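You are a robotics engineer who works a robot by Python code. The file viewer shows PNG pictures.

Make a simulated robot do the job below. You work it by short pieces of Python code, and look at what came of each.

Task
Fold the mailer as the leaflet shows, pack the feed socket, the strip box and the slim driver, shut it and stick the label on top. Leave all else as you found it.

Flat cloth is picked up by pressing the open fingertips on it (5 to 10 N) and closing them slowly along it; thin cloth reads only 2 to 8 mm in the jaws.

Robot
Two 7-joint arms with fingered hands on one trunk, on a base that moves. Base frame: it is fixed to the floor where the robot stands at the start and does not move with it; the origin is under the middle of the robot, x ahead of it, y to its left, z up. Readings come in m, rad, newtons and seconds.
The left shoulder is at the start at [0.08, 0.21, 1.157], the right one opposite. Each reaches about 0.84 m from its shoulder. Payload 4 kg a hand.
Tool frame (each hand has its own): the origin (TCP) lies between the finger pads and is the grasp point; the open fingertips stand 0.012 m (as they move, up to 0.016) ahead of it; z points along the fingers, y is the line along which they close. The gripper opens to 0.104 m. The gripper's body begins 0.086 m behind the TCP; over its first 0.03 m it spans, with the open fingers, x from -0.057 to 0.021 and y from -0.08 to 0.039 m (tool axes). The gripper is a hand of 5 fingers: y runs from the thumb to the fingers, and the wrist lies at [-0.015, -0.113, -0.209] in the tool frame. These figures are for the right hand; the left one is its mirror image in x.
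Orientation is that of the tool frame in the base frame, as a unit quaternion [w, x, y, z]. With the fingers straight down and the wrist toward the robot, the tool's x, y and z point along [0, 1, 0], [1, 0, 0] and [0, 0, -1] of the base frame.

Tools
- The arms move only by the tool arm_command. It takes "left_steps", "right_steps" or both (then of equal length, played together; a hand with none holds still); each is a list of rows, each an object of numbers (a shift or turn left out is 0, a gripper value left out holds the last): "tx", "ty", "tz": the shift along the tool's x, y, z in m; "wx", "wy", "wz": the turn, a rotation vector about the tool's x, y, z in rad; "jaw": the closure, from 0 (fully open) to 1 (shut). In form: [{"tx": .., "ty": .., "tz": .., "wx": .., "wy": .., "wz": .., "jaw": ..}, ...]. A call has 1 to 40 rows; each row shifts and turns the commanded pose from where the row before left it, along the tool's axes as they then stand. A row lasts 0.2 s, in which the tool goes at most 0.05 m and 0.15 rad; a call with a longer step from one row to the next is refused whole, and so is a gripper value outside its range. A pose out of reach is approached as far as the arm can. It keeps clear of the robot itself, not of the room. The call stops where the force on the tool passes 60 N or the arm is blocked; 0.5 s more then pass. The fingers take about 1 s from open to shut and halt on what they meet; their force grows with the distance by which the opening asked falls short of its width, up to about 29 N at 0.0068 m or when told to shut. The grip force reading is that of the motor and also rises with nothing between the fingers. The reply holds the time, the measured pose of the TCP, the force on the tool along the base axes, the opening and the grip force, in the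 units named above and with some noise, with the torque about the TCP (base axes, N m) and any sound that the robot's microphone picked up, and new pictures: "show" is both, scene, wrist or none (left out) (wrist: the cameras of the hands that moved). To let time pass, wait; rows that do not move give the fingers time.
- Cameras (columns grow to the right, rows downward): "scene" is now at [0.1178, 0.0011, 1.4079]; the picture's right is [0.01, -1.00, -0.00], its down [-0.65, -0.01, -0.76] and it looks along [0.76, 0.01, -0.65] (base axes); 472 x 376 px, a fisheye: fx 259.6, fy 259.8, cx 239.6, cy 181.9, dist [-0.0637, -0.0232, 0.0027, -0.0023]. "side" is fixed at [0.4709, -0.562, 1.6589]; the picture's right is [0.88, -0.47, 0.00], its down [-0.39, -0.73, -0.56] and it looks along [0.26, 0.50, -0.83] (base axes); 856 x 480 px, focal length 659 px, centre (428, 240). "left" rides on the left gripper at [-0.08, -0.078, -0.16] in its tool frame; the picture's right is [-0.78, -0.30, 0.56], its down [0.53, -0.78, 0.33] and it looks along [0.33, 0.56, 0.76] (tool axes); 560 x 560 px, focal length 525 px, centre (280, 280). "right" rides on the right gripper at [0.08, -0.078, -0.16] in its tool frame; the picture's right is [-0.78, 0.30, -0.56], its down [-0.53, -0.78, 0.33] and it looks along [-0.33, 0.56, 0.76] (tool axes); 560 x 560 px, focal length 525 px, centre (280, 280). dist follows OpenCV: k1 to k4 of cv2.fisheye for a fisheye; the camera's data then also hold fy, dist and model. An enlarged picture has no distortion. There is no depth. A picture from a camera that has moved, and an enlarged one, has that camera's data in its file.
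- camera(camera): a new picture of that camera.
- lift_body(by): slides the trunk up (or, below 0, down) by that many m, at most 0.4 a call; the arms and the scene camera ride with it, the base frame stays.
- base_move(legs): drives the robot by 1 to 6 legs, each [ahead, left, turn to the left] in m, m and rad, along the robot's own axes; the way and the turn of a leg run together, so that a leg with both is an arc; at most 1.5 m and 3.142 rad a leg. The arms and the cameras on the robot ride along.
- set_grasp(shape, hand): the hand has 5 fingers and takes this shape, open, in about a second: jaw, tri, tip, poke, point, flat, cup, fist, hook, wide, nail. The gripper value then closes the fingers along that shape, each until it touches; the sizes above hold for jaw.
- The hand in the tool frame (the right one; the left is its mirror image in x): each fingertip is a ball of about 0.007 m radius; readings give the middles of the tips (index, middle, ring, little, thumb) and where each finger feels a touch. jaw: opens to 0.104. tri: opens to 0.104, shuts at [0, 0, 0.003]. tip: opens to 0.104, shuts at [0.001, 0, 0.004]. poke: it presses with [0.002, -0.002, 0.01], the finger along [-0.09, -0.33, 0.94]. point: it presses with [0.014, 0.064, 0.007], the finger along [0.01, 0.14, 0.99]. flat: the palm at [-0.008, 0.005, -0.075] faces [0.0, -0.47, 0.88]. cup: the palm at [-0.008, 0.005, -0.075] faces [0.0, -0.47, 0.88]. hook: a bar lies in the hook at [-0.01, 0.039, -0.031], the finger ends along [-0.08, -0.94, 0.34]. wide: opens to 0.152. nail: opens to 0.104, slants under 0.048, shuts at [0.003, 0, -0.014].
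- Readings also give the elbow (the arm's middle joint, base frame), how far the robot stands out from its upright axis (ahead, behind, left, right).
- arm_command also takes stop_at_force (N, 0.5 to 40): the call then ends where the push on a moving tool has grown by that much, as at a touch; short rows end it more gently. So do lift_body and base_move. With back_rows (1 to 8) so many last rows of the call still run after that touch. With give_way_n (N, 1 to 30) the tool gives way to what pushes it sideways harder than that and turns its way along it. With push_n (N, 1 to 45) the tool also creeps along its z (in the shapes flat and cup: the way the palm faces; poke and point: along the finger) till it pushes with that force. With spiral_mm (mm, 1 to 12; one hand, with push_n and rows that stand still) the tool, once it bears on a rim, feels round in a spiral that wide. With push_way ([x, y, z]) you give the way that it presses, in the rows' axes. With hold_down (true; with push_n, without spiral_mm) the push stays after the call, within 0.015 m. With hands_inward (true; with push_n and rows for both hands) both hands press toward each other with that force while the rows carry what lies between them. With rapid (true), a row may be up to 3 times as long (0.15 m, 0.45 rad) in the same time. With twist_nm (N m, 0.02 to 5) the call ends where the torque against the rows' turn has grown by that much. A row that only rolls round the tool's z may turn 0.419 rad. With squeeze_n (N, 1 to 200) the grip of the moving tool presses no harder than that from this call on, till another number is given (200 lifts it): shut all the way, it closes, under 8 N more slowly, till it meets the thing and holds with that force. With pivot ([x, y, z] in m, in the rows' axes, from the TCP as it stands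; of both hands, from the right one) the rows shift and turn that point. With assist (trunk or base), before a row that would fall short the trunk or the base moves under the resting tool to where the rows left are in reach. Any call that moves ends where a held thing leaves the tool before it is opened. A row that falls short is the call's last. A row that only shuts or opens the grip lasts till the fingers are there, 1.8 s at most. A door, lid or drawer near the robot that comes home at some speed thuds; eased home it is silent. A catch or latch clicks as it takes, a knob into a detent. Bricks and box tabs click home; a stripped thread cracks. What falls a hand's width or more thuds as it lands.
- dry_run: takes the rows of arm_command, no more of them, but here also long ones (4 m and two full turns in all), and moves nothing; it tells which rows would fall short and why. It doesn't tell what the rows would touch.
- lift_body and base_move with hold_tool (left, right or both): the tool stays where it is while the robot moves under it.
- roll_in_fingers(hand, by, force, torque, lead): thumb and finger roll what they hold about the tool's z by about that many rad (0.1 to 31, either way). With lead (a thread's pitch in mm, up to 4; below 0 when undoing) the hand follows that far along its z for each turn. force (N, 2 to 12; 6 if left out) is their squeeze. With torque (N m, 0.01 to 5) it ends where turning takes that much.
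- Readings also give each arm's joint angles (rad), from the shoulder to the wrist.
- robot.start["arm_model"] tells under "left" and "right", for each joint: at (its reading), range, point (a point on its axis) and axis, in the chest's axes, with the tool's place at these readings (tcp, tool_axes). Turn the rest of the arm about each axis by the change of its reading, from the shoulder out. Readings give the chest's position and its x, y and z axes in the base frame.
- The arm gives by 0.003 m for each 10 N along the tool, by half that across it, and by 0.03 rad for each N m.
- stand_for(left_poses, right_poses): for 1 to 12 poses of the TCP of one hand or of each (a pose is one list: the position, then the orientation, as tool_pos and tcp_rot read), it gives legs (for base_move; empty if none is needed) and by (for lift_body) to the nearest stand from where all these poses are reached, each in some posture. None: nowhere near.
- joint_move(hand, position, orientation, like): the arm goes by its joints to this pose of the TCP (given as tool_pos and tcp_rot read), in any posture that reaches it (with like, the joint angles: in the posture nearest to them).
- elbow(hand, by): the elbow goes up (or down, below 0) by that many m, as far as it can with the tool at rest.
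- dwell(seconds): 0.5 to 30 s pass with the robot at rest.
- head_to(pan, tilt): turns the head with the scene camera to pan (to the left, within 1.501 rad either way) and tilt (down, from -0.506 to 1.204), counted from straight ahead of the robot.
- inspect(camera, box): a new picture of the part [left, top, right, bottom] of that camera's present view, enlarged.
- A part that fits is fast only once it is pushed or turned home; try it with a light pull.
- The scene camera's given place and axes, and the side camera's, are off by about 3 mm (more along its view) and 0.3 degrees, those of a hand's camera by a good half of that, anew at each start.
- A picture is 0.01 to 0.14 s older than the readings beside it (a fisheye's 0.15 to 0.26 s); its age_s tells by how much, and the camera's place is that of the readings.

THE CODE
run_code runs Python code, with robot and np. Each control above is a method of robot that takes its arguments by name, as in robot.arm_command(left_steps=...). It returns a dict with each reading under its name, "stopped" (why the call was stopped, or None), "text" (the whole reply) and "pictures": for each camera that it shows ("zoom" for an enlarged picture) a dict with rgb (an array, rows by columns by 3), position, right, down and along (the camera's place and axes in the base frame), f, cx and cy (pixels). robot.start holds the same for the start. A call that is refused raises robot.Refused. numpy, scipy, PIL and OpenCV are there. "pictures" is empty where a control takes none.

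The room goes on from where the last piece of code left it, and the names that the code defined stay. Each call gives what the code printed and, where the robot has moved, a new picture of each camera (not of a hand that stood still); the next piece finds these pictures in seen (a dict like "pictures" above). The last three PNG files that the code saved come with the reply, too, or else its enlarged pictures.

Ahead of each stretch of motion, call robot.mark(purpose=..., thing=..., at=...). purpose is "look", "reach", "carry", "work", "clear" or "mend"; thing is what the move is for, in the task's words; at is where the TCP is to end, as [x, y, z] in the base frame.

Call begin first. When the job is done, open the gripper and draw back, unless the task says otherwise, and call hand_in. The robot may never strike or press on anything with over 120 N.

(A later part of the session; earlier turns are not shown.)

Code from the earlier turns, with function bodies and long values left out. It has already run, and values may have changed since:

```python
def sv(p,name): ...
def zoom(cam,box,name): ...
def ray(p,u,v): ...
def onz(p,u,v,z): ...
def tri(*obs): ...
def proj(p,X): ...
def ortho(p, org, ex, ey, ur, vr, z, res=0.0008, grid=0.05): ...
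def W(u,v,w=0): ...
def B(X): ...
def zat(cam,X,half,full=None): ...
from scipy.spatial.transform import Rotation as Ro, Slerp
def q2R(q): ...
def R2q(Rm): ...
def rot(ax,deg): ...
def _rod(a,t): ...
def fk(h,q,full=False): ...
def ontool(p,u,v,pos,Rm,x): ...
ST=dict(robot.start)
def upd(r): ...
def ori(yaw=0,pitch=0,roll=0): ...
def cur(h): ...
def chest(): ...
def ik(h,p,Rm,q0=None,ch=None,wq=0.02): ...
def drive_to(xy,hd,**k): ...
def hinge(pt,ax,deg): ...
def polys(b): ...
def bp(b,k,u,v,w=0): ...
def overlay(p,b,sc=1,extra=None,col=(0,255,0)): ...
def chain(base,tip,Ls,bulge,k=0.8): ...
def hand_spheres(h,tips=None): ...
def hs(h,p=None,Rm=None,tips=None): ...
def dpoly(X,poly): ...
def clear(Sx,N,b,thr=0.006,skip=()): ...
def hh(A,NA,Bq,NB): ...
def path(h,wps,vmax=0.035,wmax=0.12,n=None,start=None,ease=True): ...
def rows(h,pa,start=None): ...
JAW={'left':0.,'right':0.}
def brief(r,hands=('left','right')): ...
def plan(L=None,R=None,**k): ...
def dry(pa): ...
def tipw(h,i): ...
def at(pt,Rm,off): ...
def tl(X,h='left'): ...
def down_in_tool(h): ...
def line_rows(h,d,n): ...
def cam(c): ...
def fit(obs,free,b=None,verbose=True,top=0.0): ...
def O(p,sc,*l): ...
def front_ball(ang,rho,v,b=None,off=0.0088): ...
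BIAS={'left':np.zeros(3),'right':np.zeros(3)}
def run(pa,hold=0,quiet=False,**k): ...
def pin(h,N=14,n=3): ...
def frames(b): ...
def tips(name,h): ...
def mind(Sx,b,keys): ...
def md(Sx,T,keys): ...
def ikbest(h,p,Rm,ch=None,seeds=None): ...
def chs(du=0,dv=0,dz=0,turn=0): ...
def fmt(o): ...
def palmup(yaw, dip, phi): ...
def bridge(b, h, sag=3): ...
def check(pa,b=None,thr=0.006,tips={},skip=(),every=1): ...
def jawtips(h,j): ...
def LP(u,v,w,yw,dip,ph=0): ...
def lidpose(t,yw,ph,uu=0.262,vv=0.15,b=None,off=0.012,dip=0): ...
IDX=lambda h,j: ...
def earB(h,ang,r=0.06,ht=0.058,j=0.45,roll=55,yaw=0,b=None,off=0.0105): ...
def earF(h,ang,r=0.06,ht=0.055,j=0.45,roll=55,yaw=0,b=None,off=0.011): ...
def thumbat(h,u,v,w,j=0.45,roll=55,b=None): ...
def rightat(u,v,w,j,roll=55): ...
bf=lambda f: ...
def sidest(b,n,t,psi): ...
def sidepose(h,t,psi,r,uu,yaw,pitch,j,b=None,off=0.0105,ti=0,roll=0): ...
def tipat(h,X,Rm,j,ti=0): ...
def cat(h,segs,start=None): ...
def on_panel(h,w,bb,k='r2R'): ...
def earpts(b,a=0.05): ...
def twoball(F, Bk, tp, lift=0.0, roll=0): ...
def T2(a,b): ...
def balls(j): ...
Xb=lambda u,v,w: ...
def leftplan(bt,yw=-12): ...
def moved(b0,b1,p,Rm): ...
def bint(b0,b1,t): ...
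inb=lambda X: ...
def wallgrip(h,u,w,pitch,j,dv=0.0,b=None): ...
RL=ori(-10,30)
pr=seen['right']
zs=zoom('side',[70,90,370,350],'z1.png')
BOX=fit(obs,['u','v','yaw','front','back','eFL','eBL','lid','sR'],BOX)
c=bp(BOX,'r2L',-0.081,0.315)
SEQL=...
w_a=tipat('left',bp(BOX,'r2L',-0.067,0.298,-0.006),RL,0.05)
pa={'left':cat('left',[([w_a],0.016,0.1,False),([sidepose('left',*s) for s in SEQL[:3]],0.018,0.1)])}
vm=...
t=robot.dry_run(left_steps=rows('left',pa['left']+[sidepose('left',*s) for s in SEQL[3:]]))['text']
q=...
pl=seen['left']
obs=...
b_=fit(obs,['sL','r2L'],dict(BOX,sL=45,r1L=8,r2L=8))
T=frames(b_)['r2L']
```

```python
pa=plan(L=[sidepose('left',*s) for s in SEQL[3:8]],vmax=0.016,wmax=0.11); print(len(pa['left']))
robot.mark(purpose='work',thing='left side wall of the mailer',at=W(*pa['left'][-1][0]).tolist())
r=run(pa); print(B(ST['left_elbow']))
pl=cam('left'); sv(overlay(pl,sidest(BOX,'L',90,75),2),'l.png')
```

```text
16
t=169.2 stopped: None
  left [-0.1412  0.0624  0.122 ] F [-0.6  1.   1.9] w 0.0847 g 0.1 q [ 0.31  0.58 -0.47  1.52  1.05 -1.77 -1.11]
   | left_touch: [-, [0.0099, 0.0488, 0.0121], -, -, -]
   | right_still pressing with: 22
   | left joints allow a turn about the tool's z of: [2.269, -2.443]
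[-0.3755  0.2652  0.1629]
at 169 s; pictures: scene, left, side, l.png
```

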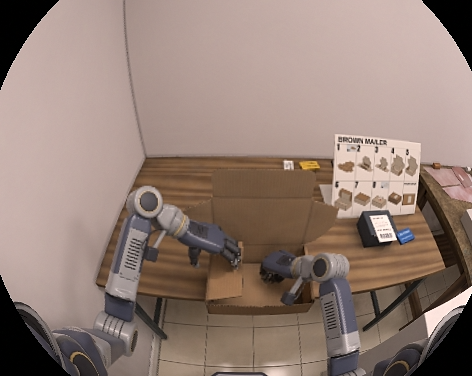

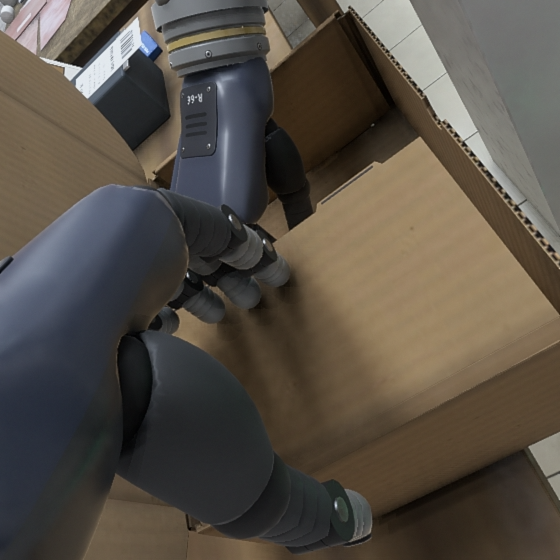

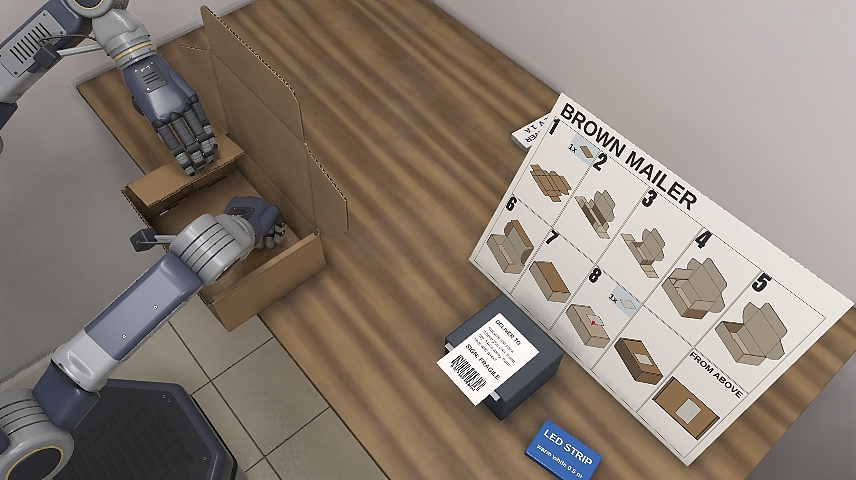

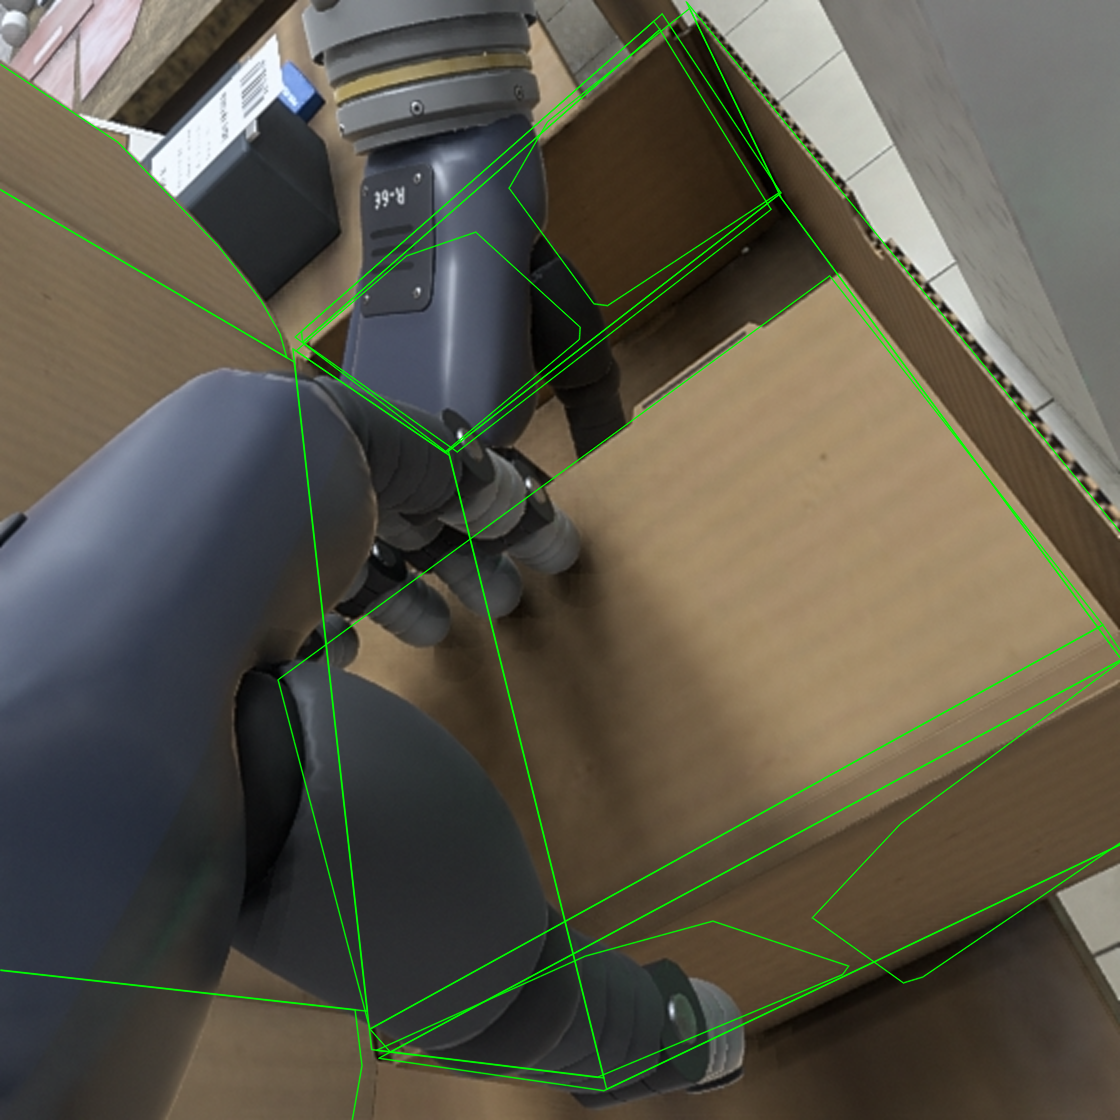

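```python
SQL=[(90,95,0.067,0.0,90,4,0.22),(90,112,0.064,0.002,90,3,0.3),(90,135,0.058,0.004,90,3,0.5),(90,155,0.055,0.005,90,5,0.66)]
g2=wallgrip('left',0.006,0.029,8,0.82,dv=-0.001)
wl=[sidepose('left',*s) for s in SQL]+[g2]
for w in wl: print(w[0].round(3))
pa=plan(L=wl,vmax=0.005,wmax=0.08); print(len(pa['left']))
robot.mark(purpose='work',thing='inner panel of the left side wall',at=W(*g2[0]).tolist())
r=run(pa,stop_at_force=16,squeeze_n=16); print(ST['left_fingertips'])
```

```text
[-0.139  0.058  0.099]
[-0.137  0.057  0.081]
[-0.135  0.061  0.061]
[-0.134  0.068  0.048]
[-0.139  0.08   0.031]
21
t=173.8 stopped: stopped in row 21 (left hand): the force on the tool changed by as much as was asked; the commanded pose now lies on the row's line, as far along as the tool got
  left [-0.1344  0.0778  0.0439] F [-1.3  0.6  5.1] w 0.0258 g 16.5 q [ 0.35  0.48 -0.49  1.39  0.97 -1.64 -1.31]
   | left_touch: [[-0.0061, 0.0139, 0.0035], [0.0107, 0.014, 0.0041], [0.0279, 0.0138, 0.0009], -, [-0.0011, -0.0077, 0.0015]]
   | right_still pressing with: 22
   | left joints allow a turn about the tool's z of: [2.269, -2.793]
   | stopped in row 21 (left hand): the force on the tool changed by as much as was asked; the commanded pose now lies on the row's line, as far along as the tool got
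[[-0.006, 0.0189, 0.0036], [0.0114, 0.0197, 0.0032], [0.0279, 0.0195, 0.0003], [0.0421, 0.0178, -0.0117], [-0.0008, -0.012, 0.0012]]
at 174 s; pictures: scene, left, side
```

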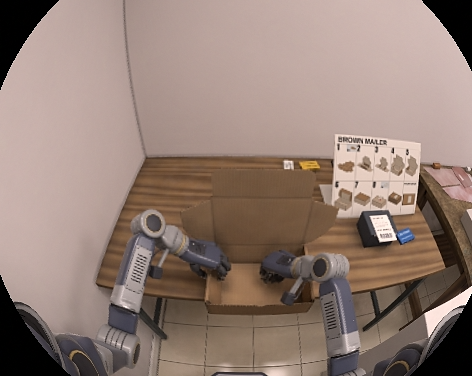

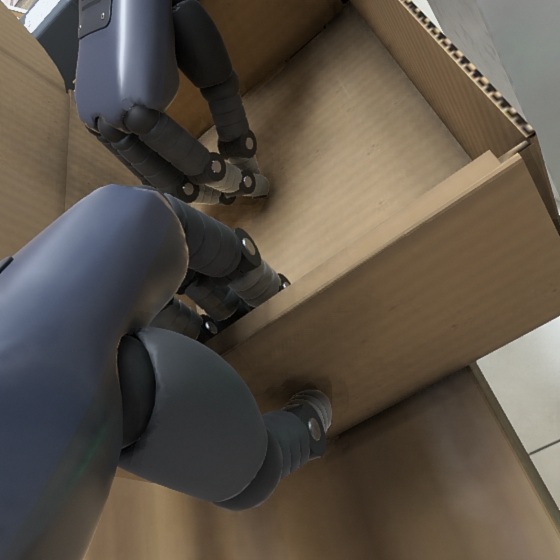

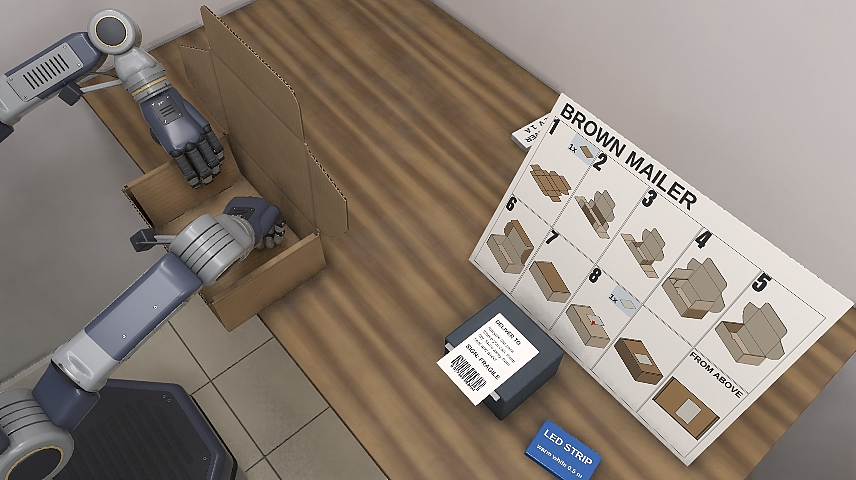

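```python
p,Rm=cur('left'); tg=wallgrip('left',0.008,0.040,8,1.0,dv=-0.0005); print(p,tg[0])
JAW['left']=0.8
robot.mark(purpose='work',thing='tabs of the left side wall',at=W(*wallgrip('left',0.008,0.013,8,1.0)[0]).tolist())
r=run({'left':[(np.array([p[0],tg[0][1],p[2]-0.001]),tg[1],1.0)]},hold=3,squeeze_n=200); print(ST['left_fingertips'])
if ST['left_gripper_width']<0.015:
    r=upd(robot.arm_command(left_steps=[dict(jaw=1.0)]+[{}]*6,squeeze_n=10,push_n=42,push_way=down_in_tool('left'))); brief(r,['left'])
```

```text
[-0.1344  0.0778  0.0439] [-0.1373  0.0808  0.042 ]
t=174.7 stopped: None
  left [-0.1344  0.0785  0.044 ] F [-0.6 -2.7  6.9] w 0.0221 g 28.9 q [ 0.36  0.48 -0.48  1.36  1.   -1.64 -1.34]
   | left_mean force: [-0.26, -2.71, 6.84]
   | left_touch: [[-0.0061, 0.0151, 0.0036], [0.0114, 0.015, 0.0038], [0.0275, 0.0141, 0.0005], [0.0421, 0.0116, -0.0122], [-0.001, -0.0078, 0.0004]]
   | right_mean force: [-0.51, -0.24, 21.65]
   | right_still pressing with: 22
   | left joints allow a turn about the tool's z of: [2.094, -2.793]
[[-0.0053, 0.0188, 0.0039], [0.0105, 0.019, 0.003], [0.0274, 0.0186, -0.0003], [0.0418, 0.0176, -0.0139], [-0.0012, -0.0121, 0.001]]
at 175 s; pictures: scene, left, side
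```

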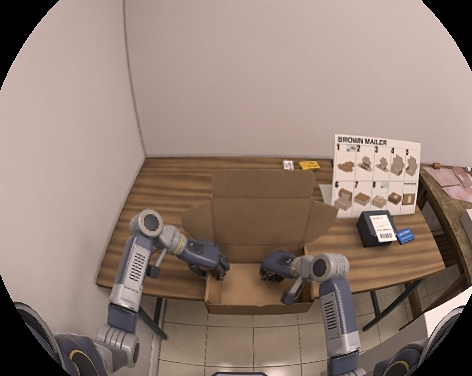

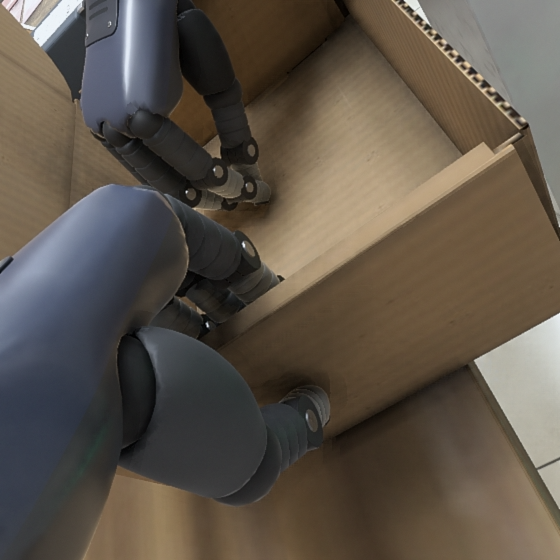

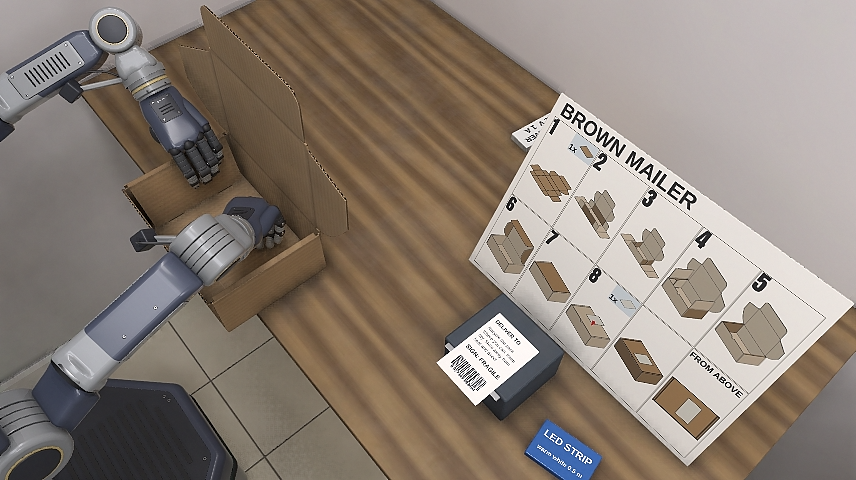

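```python
zl=zoom('left',[440,90,560,210],'z1.png'); zs=zoom('side',[110,130,270,230],'z2.png'); pr=cam('right'); sv(pr,'r.png')
```

```text
at 175 s; pictures: z1.png, z2.png, r.png
```

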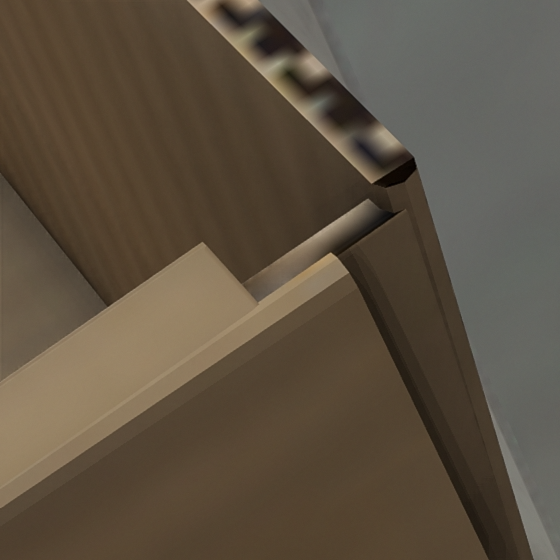

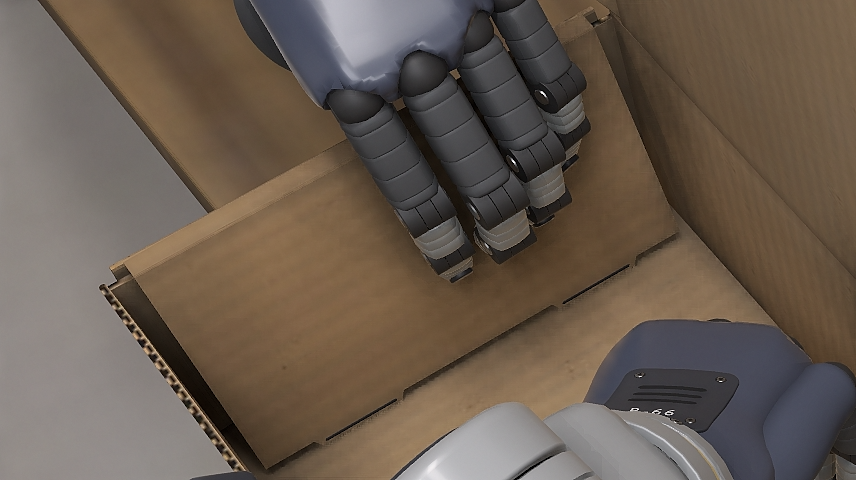

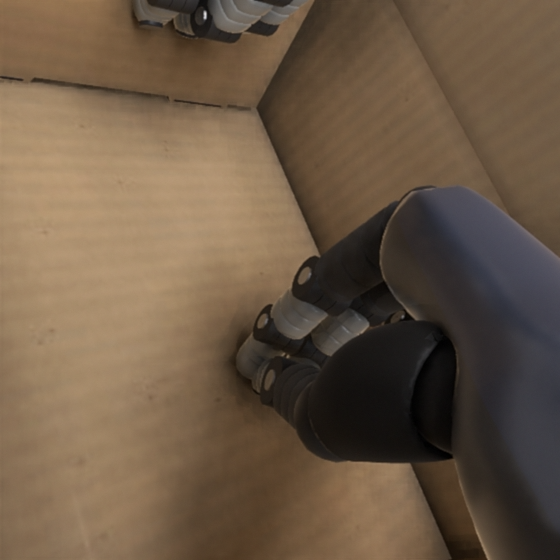

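```python
p,Rm=cur('left'); BIAS['left']=np.array([0,0.0005,-0.002])
pa=plan(L=[(p+[0,0.002,0.003],ori(BOX['yaw']-90,15),1.0)],vmax=0.002,wmax=0.035); print(len(pa['left']))
r=run(pa,hold=2); print(ST['left_fingertips'])
```

```text
5
t=176.6 stopped: None
  left [-0.1342  0.0821  0.0449] F [ 1.   3.2 -0.4] w 0.0127 g 29.0 q [ 0.39  0.46 -0.43  1.32  1.1  -1.65 -1.42]
   | left_mean force: [-0.34, 2.18, -0.17]
   | left_touch: [[-0.0069, 0.007, 0.0018], [0.0109, 0.0065, 0.001], [0.0274, 0.0076, -0.002], [0.0424, 0.0113, -0.0127], [-0.0007, -0.002, 0.0012]]
   | right_mean force: [-1.84, -2.11, 22.6]
   | right_still pressing with: 22
   | left joints allow a turn about the tool's z of: [2.094, -2.967]
[[-0.0068, 0.0106, 0.0032], [0.0109, 0.0113, 0.0025], [0.0268, 0.0137, 0.0005], [0.0418, 0.015, -0.0122], [-0.001, -0.0078, -0.0003]]
at 177 s; pictures: scene, left, side
```

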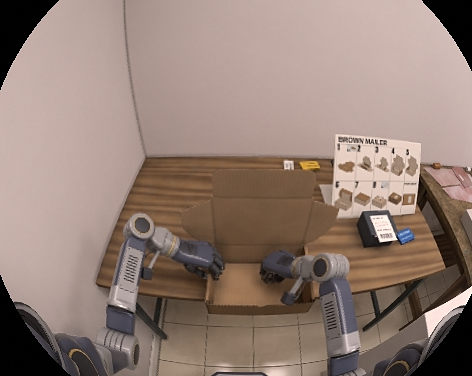

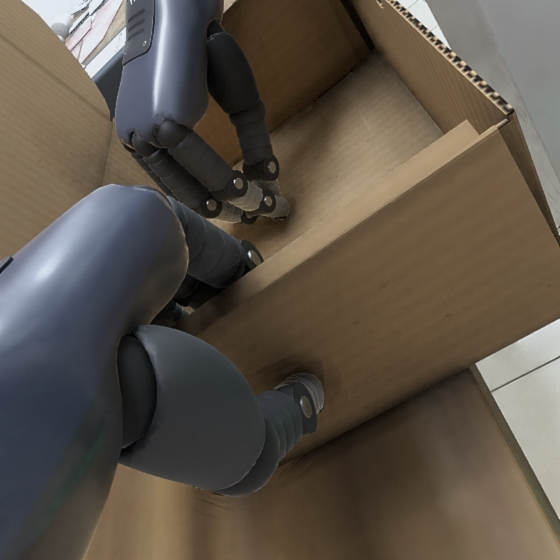

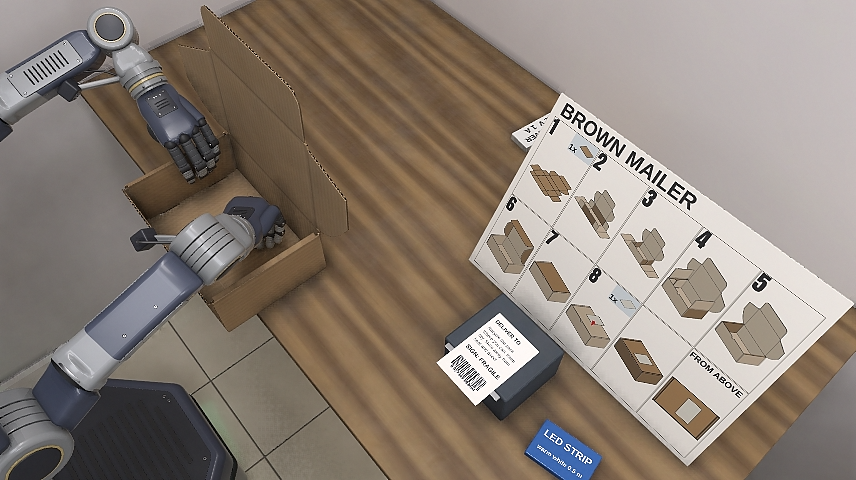

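```python
p,Rm=cur('left'); R8=ori(BOX['yaw']-90,8)
rw=rows('left',[(p,ori(BOX['yaw']-90,a),None) for a in (12.5,10,8)])
for x in rw: x['jaw']=1.0
r=upd(robot.arm_command(left_steps=rw+[{}]*4,squeeze_n=11,push_n=42,push_way=[float(x) for x in R8.T@[0,0,-1.]])); brief(r,['left']); print(ST['left_fingertips'])
zs=zoom('side',[110,130,270,230],'z2.png')
```

```text
t=178.5 stopped: None
  left [-0.1313  0.0815  0.0166] F [ 0.4  1.9 19.5] w 0.0123 g 10.7 q [ 0.36  0.45 -0.48  1.3   0.98 -1.58 -1.42]
   | left_mean force: [-1.17, 3.84, 14.01]
   | left_touch: [[-0.0059, 0.0056, 0.0026], [0.011, 0.0058, 0.002], [0.0281, 0.0064, -0.0014], [0.0483, 0.0156, -0.0701], [0.0004, -0.0043, 0.0014]]
   | right_mean force: [0.52, -0.86, 21.53]
   | right_still pressing with: 22
   | left joints allow a turn about the tool's z of: [2.094, -3.142]
   | heard: click, click, click, click
[[-0.0061, 0.0102, 0.0024], [0.0109, 0.0113, 0.0025], [0.0283, 0.0117, 0.0011], [0.0421, 0.014, -0.0125], [-0.0002, -0.0094, 0.0011]]
at 179 s; pictures: scene, left, side, z2.png
```

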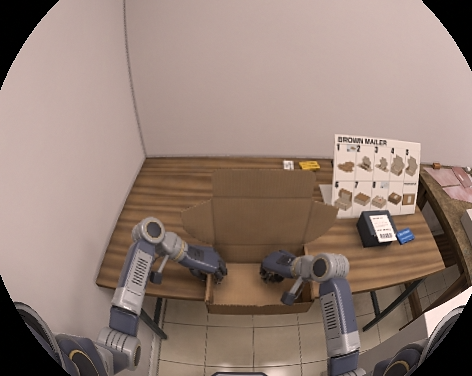

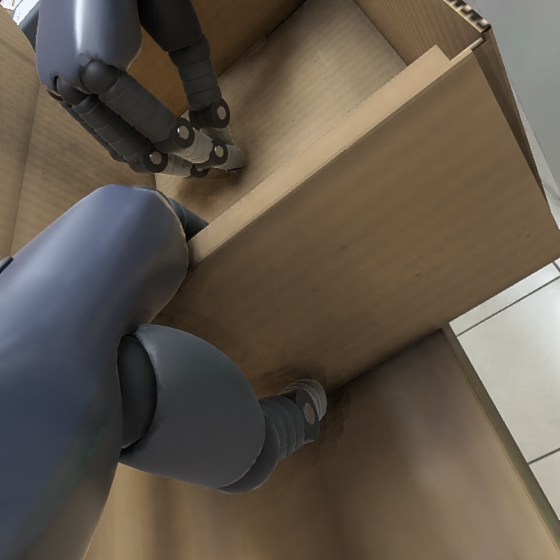

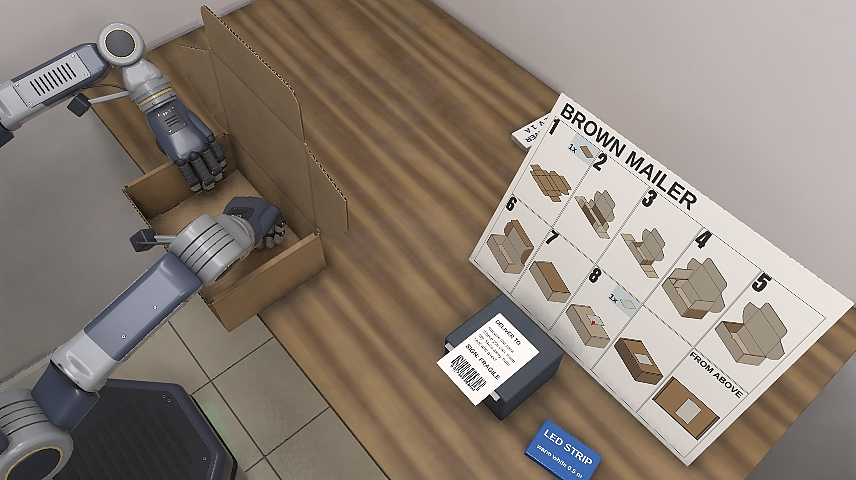

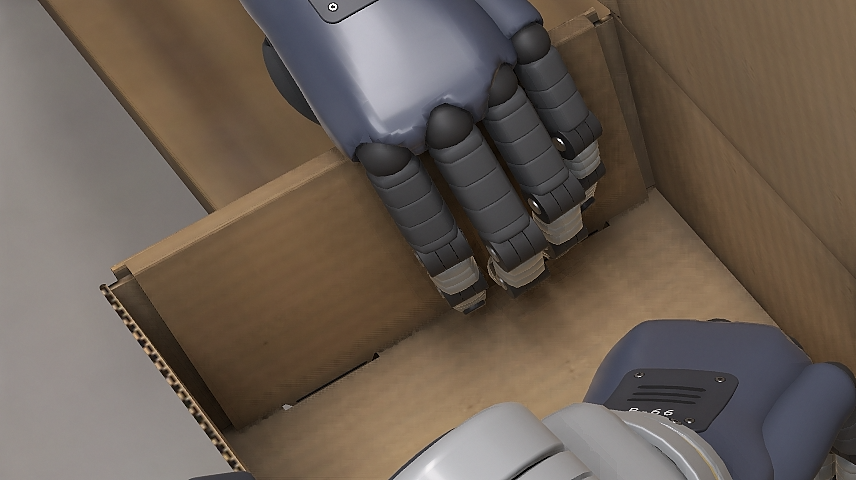

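```python
zs=zoom('side',[100,0,400,260],'z1.png'); zc=zoom('scene',[170,150,350,330],'z2.png')
BOX.update(sL=90,r1L=90,r2L=90,eFL=90,eBL=90,sR=90)
sv(overlay(zs,BOX,2),'z1.png'); sv(overlay(zc,BOX,2),'z2.png')
```

```text
at 179 s; pictures: z1.png, z2.png
```

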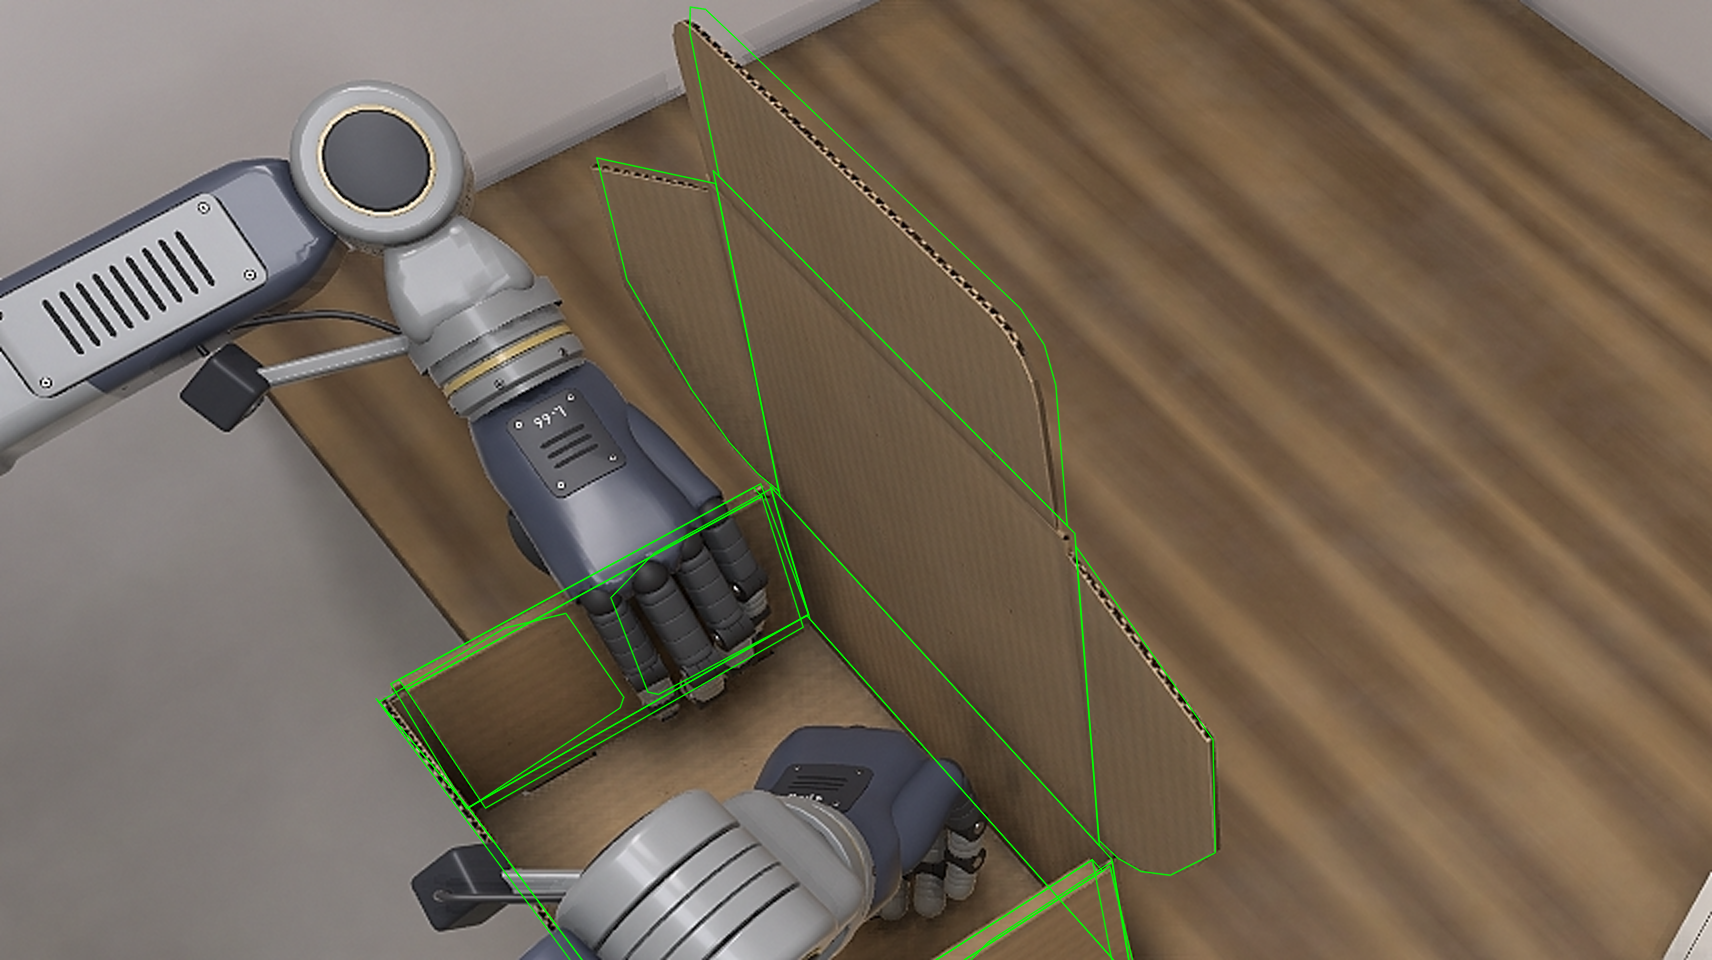

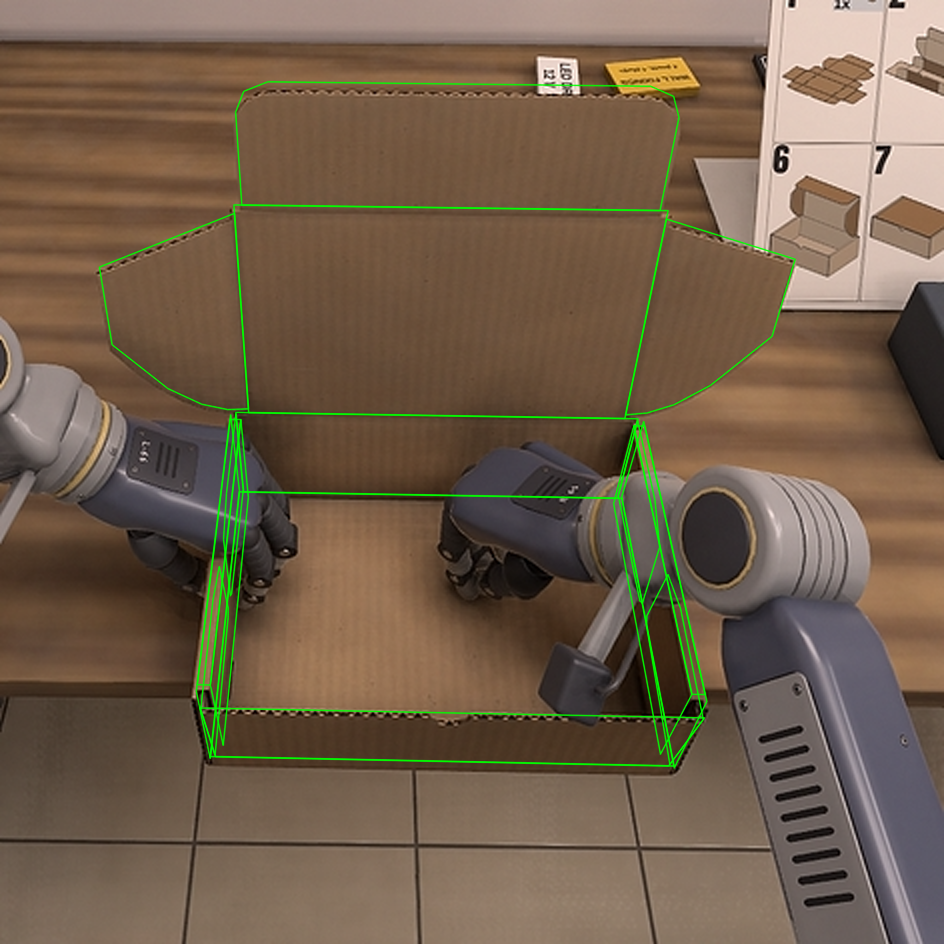

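```python
obs=O(zs,2,(594,165,'dustL',(0.309,0.2015)),(709,187,'dustL',(0.337,0.1225)),(1209,740,'dustR',(0.309,-0.2015)),(1220,850,'dustR',(0.248,-0.2015)),(1066,537,'lid',(0.343,-0.1225)),(690,22,'tuck',(0.424,0.1)),(1000,315,'tuck',(0.424,-0.1)),(1036,382,'tuck',(0.405,-0.118)),(1110,866,'back',(0.1735,-0.131)))+O(zc,2,(99,270,'dustL',(0.309,0.2015)),(794,262,'dustR',(0.309,-0.2015)),(264,91,'tuck',(0.424,0.1)),(650,96,'tuck',(0.424,-0.1)),(234,209,'lid',(0.343,0.1225)),(667,214,'lid',(0.343,-0.1225)))
BOX=fit(obs,['back','lid','tuck','dustL','dustR'],BOX)
def side_ori(h,beta,yawin=0,tilt=0,b=None):
    """hand from the side: z points to the box middle; y at beta from +u toward +w"""
    b=b or BOX; s=1 if h=='left' else -1
    z=np.array([0,-s,0.]); y=np.array([np.cos(np.radians(beta)),0,np.sin(np.radians(beta))]); Rm=np.stack([np.cross(y,z),y,z],1)
    return rot([0,0,1],b['yaw']+s*yawin)@rot([1,0,0],s*tilt)@Rm
def tuckpose(t,lead=0,j=1.0,vv=0.092,d=0.060,dl=0,b=None):
    b=dict(b or BOX); b['lid']+=dl; b['tuck']=t
    return (at(bp(b,'tuck',0.343+d,vv),side_ori('left',b['back']+b['lid']+t-90+lead),[0,0,0.002]),side_ori('left',b['back']+b['lid']+t-90+lead),j),b
q=np.array(ST['left_joint angles'])
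p,Rm=cur('left')
g0,_=tuckpose(BOX['tuck'],6,0.55)
WT=[(p+[0,0,0.004],Rm,0.7),(p+[-0.002,0.002,0.06],Rm,0.66),(p+[-0.008,0.025,0.115],ori(BOX['yaw']-80,14),0.6),(np.array([g0[0][0]-0.055,g0[0][1]+0.085,0.25]),None,0.5),(g0[0]+[0,0.065,0],g0[1],0.5),g0]
WT[3]=(WT[3][0],Slerp([0,1],Ro.from_matrix([WT[2][1],g0[1]]))(0.65).as_matrix(),0.5)
for w in WT:
    Sx,N=hs('left',w[0],w[1],jawtips('left',w[2])); o=ik('left',w[0],w[1],q0=q); q=o[0]; print(w[0].round(3),'vmax %.3f'%(Sx[:,1]+Sx[:,3]).max(),fmt(o),clear(Sx,N,BOX,0.008))
for t,ld,dl in [(15,12,3),(35,10,4),(55,6,4),(75,0,4),(95,-5,4)]:
    w,b_=tuckpose(t,ld,dl=dl); Sx,N=hs('left',w[0],w[1],jawtips('left',0.97)); o=ik('left',w[0],w[1],q0=q); q=o[0]; print(t,w[0].round(3),'vmax %.3f'%(Sx[:,1]+Sx[:,3]).max(),fmt(o),clear(Sx,N,b_,0.008),hh(Sx,N,*hs('right')))
```

```text
{'back': 88.4946, 'lid': -4.1795, 'tuck': 2.2899, 'dustL': 10.9859, 'dustR': -1.872} res mm [-1.1 -2.2 -0.2 -0.1  1.1  0.1 -1.4  0.9  0.3  0.2 -1.2 -2.3  0.3  0.7  1.1  3.7 -0.6 -1.9 -0.3  0.1  0.8 -1.4  1.4 -0.9  1.9 -1.2 -0.4 -0.2  1.4  0.2]
[-0.131  0.081  0.021] vmax 0.274 [ 0.36  0.46 -0.48  1.3   0.99 -1.59 -1.41] e=0.000/0.00 el=[-0.41  0.26  0.15] ['eBL/lit1:7', 'sL/palm:4', 'r1L/palm:1', 'r2L/palm:1']
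[-0.133  0.083  0.077] vmax 0.276 [ 0.36  0.52 -0.46  1.42  1.02 -1.7  -1.28] e=0.000/0.00 el=[-0.4   0.26  0.16] []
[-0.139  0.106  0.132] vmax 0.321 [ 0.43  0.48 -0.37  1.6   1.09 -1.76 -1.1 ] e=0.000/0.00 el=[-0.41  0.27  0.15] []
[-0.091  0.127  0.25 ] vmax 0.413 [ 0.45  0.54 -0.11  1.4   1.5  -1.6  -0.21] e=0.000/0.00 el=[-0.39  0.27  0.16] ['dustL/ring3:-2']
[-0.036  0.107  0.318] vmax 0.369 [ 0.33  0.49 -0.06  1.52  1.46 -1.22  0.42] e=0.000/0.00 el=[-0.4   0.25  0.15] []
[-0.036  0.042  0.318] vmax 0.304 [ 0.2   0.45 -0.12  1.57  1.38 -1.05  0.48] e=0.000/0.00 el=[-0.41  0.23  0.15] []
15 [-0.062  0.042  0.317] vmax 0.304 [ 0.15  0.36 -0.04  1.55  1.68 -1.03 -0.1 ] e=0.000/0.00 el=[-0.43  0.22  0.14] ['tuck/idx3:0'] lit3-palm:217
35 [-0.085  0.042  0.309] vmax 0.304 [ 0.1   0.32  0.02  1.46  1.94 -1.15 -0.59] e=0.000/0.00 el=[-0.44  0.22  0.14] ['tuck/idx3:0'] th2-palm:208
55 [-0.1    0.042  0.294] vmax 0.304 [ 0.07  0.34  0.06  1.34  2.09 -1.32 -0.96] e=0.000/0.00 el=[-0.44  0.21  0.14] ['tuck/idx3:1'] th2-palm:192
75 [-0.109  0.043  0.276] vmax 0.304 [ 0.06  0.39  0.08  1.19  2.16 -1.5  -1.25] e=0.000/0.00 el=[-0.42  0.21  0.14] ['tuck/idx3:2', 'dustL/palm:2'] th2-palm:175
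95 [-0.112  0.043  0.255] vmax 0.304 [ 0.06  0.48  0.08  0.99  2.17 -1.72 -1.55] e=0.000/0.00 el=[-0.4   0.21  0.15] ['tuck/ring3:0', 'dustL/palm:-9'] th2-palm:158
at 179 s; pictures: none, as the robot has not moved
```

```python
def tuckpose(t,lead=0,j=1.0,vv=0.090,d=0.060,dl=0,b=None,diag=25):
    b=dict(b or BOX); b['lid']+=dl; b['tuck']=t
    Rm=side_ori('left',b['back']+b['lid']+t-90+lead)@rot([0,1,0],diag)
    return (at(bp(b,'tuck',0.343+d,vv),Rm,[0,0,0.002]),Rm,j),b
g0,_=tuckpose(BOX['tuck'],6,0.55); print(g0[1].round(2))
q=np.array(ST['left_joint angles']); p,Rm=cur('left')
Rg=Slerp([0,1],Ro.from_matrix([ori(BOX['yaw']-80,14),g0[1]]))
WT=[(p+[0,0,0.004],Rm,0.7),(p+[-0.002,0.002,0.06],Rm,0.66),(p+[-0.010,0.015,0.115],Rg(0.1).as_matrix(),0.6),(np.array([-0.125,0.115,0.25]),Rg(0.6).as_matrix(),0.5),(g0[0]-g0[1][:,2]*0.06+[-0.012,0,0],Rg(0.95).as_matrix(),0.45),g0]
pa=plan(L=WT,vmax=0.035); print(len(pa['left'])); check(pa,thr=0.008); 
for w in WT: o=ik('left',w[0],w[1],q0=q); q=o[0]; print(fmt(o))
TK=[(15,12,3),(35,10,4),(55,6,4),(75,0,4),(95,-5,4)]
for t,ld,dl in TK:
    w,b_=tuckpose(t,ld,dl=dl); Sx,N=hs('left',w[0],w[1],jawtips('left',0.97)); o=ik('left',w[0],w[1],q0=q); q=o[0]; print(t,w[0].round(3),'vmax %.3f'%(Sx[:,1]+Sx[:,3]).max(),fmt(o),clear(Sx,N,b_,0.008),hh(Sx,N,*hs('right')))
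print(robot.dry_run(left_steps=rows('left',WT+[tuckpose(t,ld,dl=dl)[0] for t,ld,dl in TK]))['text'][:300])
def dustpose(h,ang,yaw,pitch,j=0.55,a=0.078,d=0.062,roll=0,b=None,off=0.0095):
    b=dict(b or BOX); s=1 if h=='left' else -1; n='dustL' if s>0 else 'dustR'; b[n]=ang
    Rm=ori(b['yaw']-s*yaw,pitch,-s*roll); return (at(bp(b,n,0.1735+a,s*(0.1225+d),-off),Rm,jawtips(h,j)[0]),Rm,j),b
bb=dict(BOX,tuck=62)
for ang,yw,pt in [(0,85,45),(11,85,45),(35,80,42),(60,75,38),(90,68,32),(115,55,28),(138,40,25)]:
    w,b_=dustpose('left',ang,yw,pt,b=bb); Sx,N=hs('left',w[0],w[1],jawtips('left',w[2])); o=ik('left',w[0],w[1],q0=q); q=o[0]; print(ang,w[0].round(3),'vmax %.3f'%(Sx[:,1]+Sx[:,3]).max(),fmt(o),clear(Sx,N,b_,0.008),hh(Sx,N,*hs('right')))
```

```text
[[ 0.04  1.    0.01]
 [ 0.42 -0.01 -0.91]
 [-0.91  0.05 -0.42]]
20
0 ('l', [-0.131, 0.081, 0.017], ['base/idx3:6', 'eBL/lit1:3', 'sL/palm:1', 'r1L/lit1:-2', 'r2L/lit1:-2', 'table/th3:6']) ring1-idx1:89 
1 ('l', [-0.131, 0.082, 0.026], ['r1L/lit1:5', 'r2L/lit1:5']) ring1-idx1:84 
2 ('l', [-0.133, 0.083, 0.066], []) idx1-palm:86 
3 ('l', [-0.135, 0.086, 0.092], []) idx2-palm:93 
4 ('l', [-0.139, 0.09, 0.11], []) idx2-palm:101 
5 ('l', [-0.141, 0.095, 0.127], []) idx2-palm:112 
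6 ('l', [-0.141, 0.099, 0.145], []) idx2-palm:124 
7 ('l', [-0.14, 0.103, 0.162], []) idx3-palm:135 
8 ('l', [-0.138, 0.107, 0.179], []) idx3-palm:148 
9 ('l', [-0.136, 0.11, 0.197], ['dustL/lit1:6']) idx3-palm:162 
10 ('l', [-0.133, 0.113, 0.214], ['dustL/lit2:6']) idx3-palm:177 
11 ('l', [-0.129, 0.114, 0.231], ['dustL/lit2:7']) idx3-palm:192 
12 ('l', [-0.125, 0.115, 0.25], []) mid3-palm:207 
13 ('l', [-0.115, 0.114, 0.272], []) mid3-palm:224 
14 ('l', [-0.098, 0.111, 0.298], []) th3-palm:243 
15 ('l', [-0.077, 0.107, 0.323], []) th3-palm:258 
16 ('l', [-0.059, 0.1, 0.339], []) th3-palm:269 
17 ('l', [-0.047, 0.091, 0.343], []) th3-palm:268 
18 ('l', [-0.039, 0.059, 0.329], []) th3-palm:243 
19 ('l', [-0.037, 0.04, 0.318], []) th3-palm:226 
[ 0.36  0.46 -0.48  1.3   0.99 -1.59 -1.41] e=0.000/0.00 el=[-0.41  0.26  0.15]
[ 0.36  0.52 -0.46  1.42  1.02 -1.7  -1.28] e=0.000/0.00 el=[-0.4   0.26  0.16]
[ 0.43  0.45 -0.34  1.6   1.11 -1.71 -0.99] e=0.000/0.00 el=[-0.42  0.26  0.15]
[ 0.45  0.51 -0.16  1.72  1.25 -1.66 -0.15] e=0.000/0.00 el=[-0.4   0.27  0.15]
[ 0.3   0.7  -0.09  1.68  1.08 -1.48  0.54] e=0.000/0.00 el=[-0.35  0.26  0.19]
[ 0.18  0.63 -0.14  1.68  0.95 -1.32  0.64] e=0.000/0.00 el=[-0.36  0.24  0.17]
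15 [-0.062  0.04   0.318] vmax 0.293 [ 0.19  0.4  -0.12  1.82  1.1  -1.06  0.22] e=0.000/0.00 el=[-0.42  0.23  0.14] ['tuck/idx3:0'] th3-palm:223
35 [-0.085  0.04   0.309] vmax 0.293 [ 0.17  0.22 -0.09  1.83  1.42 -0.91 -0.35] e=0.000/0.00 el=[-0.47  0.22  0.13] ['tuck/idx3:1'] th3-palm:209
55 [-0.101  0.04   0.295] vmax 0.293 [ 0.15  0.12 -0.06  1.75  1.79 -0.92 -0.93] e=0.000/0.00 el=[-0.5   0.21  0.13] ['tuck/idx3:1'] th2-palm:193
75 [-0.11   0.04   0.276] vmax 0.293 [ 0.12  0.11 -0.03  1.61  2.07 -1.06 -1.39] e=0.000/0.00 el=[-0.51  0.21  0.13] ['tuck/mid3:2'] th2-palm:174
95 [-0.113  0.04   0.255] vmax 0.293 [ 0.1   0.16 -0.01  1.39  2.24 -1.28 -1.77] e=0.000/0.00 el=[-0.49  0.21  0.13] ['tuck/ring3:0'] th2-palm:156
every row is in reach
left fingertips at the last pose, as now bent (base frame): [[0.483, 0.196, 1.035], [0.497, 0.207, 1.036], [0.508, 0.219, 1.035], [0.512, 0.238, 1.037], [0.486, 0.201, 1.016]]
0 [-0.035  0.157  0.147] vmax 0.438 [ 0.48  0.86 -0.37  0.67  1.69 -1.73 -1.67] e=0.000/0.00 el=[-0.33  0.32  0.22] ['dustL/idx1:-9'] idx3-palm:203
11 [-0.047  0.158  0.148] vmax 0.439 [ 0.51  0.81 -0.37  0.75  1.69 -1.74 -1.63] e=0.000/0.00 el=[-0.34  0.32  0.21] ['dustL/idx1:-6'] idx3-palm:200
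35 [-0.074  0.153  0.152] vmax 0.429 [ 0.59  0.64 -0.37  1.08  1.61 -1.68 -1.47] e=0.000/0.00 el=[-0.38  0.31  0.18] ['dustL/idx2:-1'] idx3-palm:188
60 [-0.098  0.137  0.156] vmax 0.406 [ 0.62  0.51 -0.39  1.36  1.5  -1.61 -1.32] e=0.000/0.00 el=[-0.42  0.29  0.15] ['dustL/idx2:-1'] idx3-palm:170
90 [-0.115  0.108  0.16 ] vmax 0.362 [ 0.61  0.39 -0.42  1.62  1.31 -1.51 -1.11] e=0.000/0.00 el=[-0.44  0.27  0.14] ['dustL/idx2:-2'] idx3-palm:142
115 [-0.12   0.08   0.161] vmax 0.310 [ 0.55  0.25 -0.47  1.85  1.02 -1.34 -0.86] e=0.000/0.00 el=[-0.47  0.25  0.13] ['dustL/idx2:-2'] idx3-palm:119
138 [-0.116  0.055  0.162] vmax 0.249 [ 0.42  0.17 -0.54  1.98  0.62 -1.17 -0.49] e=0.000/0.00 el=[-0.49  0.23  0.13] ['dustL/idx2:-2'] idx3-palm:102
at 179 s; pictures: scene, side
```

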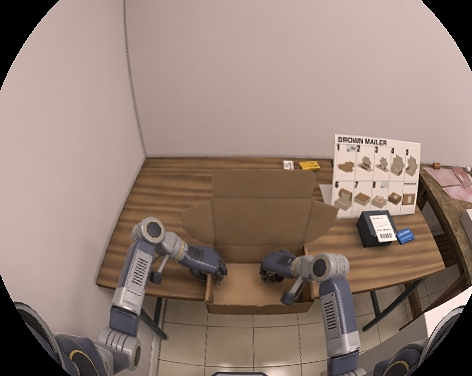

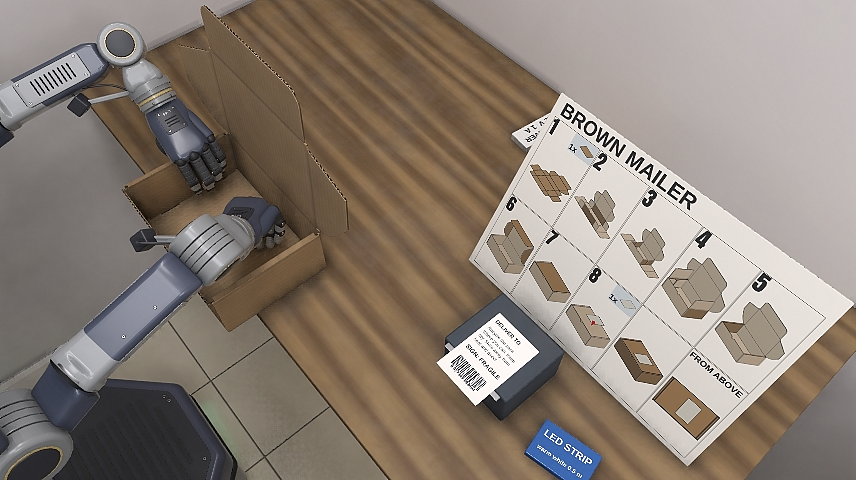

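```python
p,Rm=cur('left'); BIAS['left']=np.array([0,0,-0.006]); JAW['left']=1.0
robot.mark(purpose='clear',thing='left side wall of the mailer',at=W(*(p+[0,0,0.03])).tolist())
r=run({'left':[(p+[0,0,0.002],Rm,0.66),(p+[0,0,0.008],Rm,0.66),(p+[-0.001,0.001,0.03],Rm,0.66)]})
zs=zoom('side',[110,130,270,230],'z2.png')
```

```text
t=179.6 stopped: None
  left [-0.1339  0.0819  0.0416] F [0.  0.9 0.4] w 0.0299 g 0.0 q [ 0.36  0.47 -0.47  1.36  0.99 -1.64 -1.34]
   | right_still pressing with: 22
   | left joints allow a turn about the tool's z of: [2.094, -2.793]
at 180 s; pictures: scene, left, side, z2.png
```

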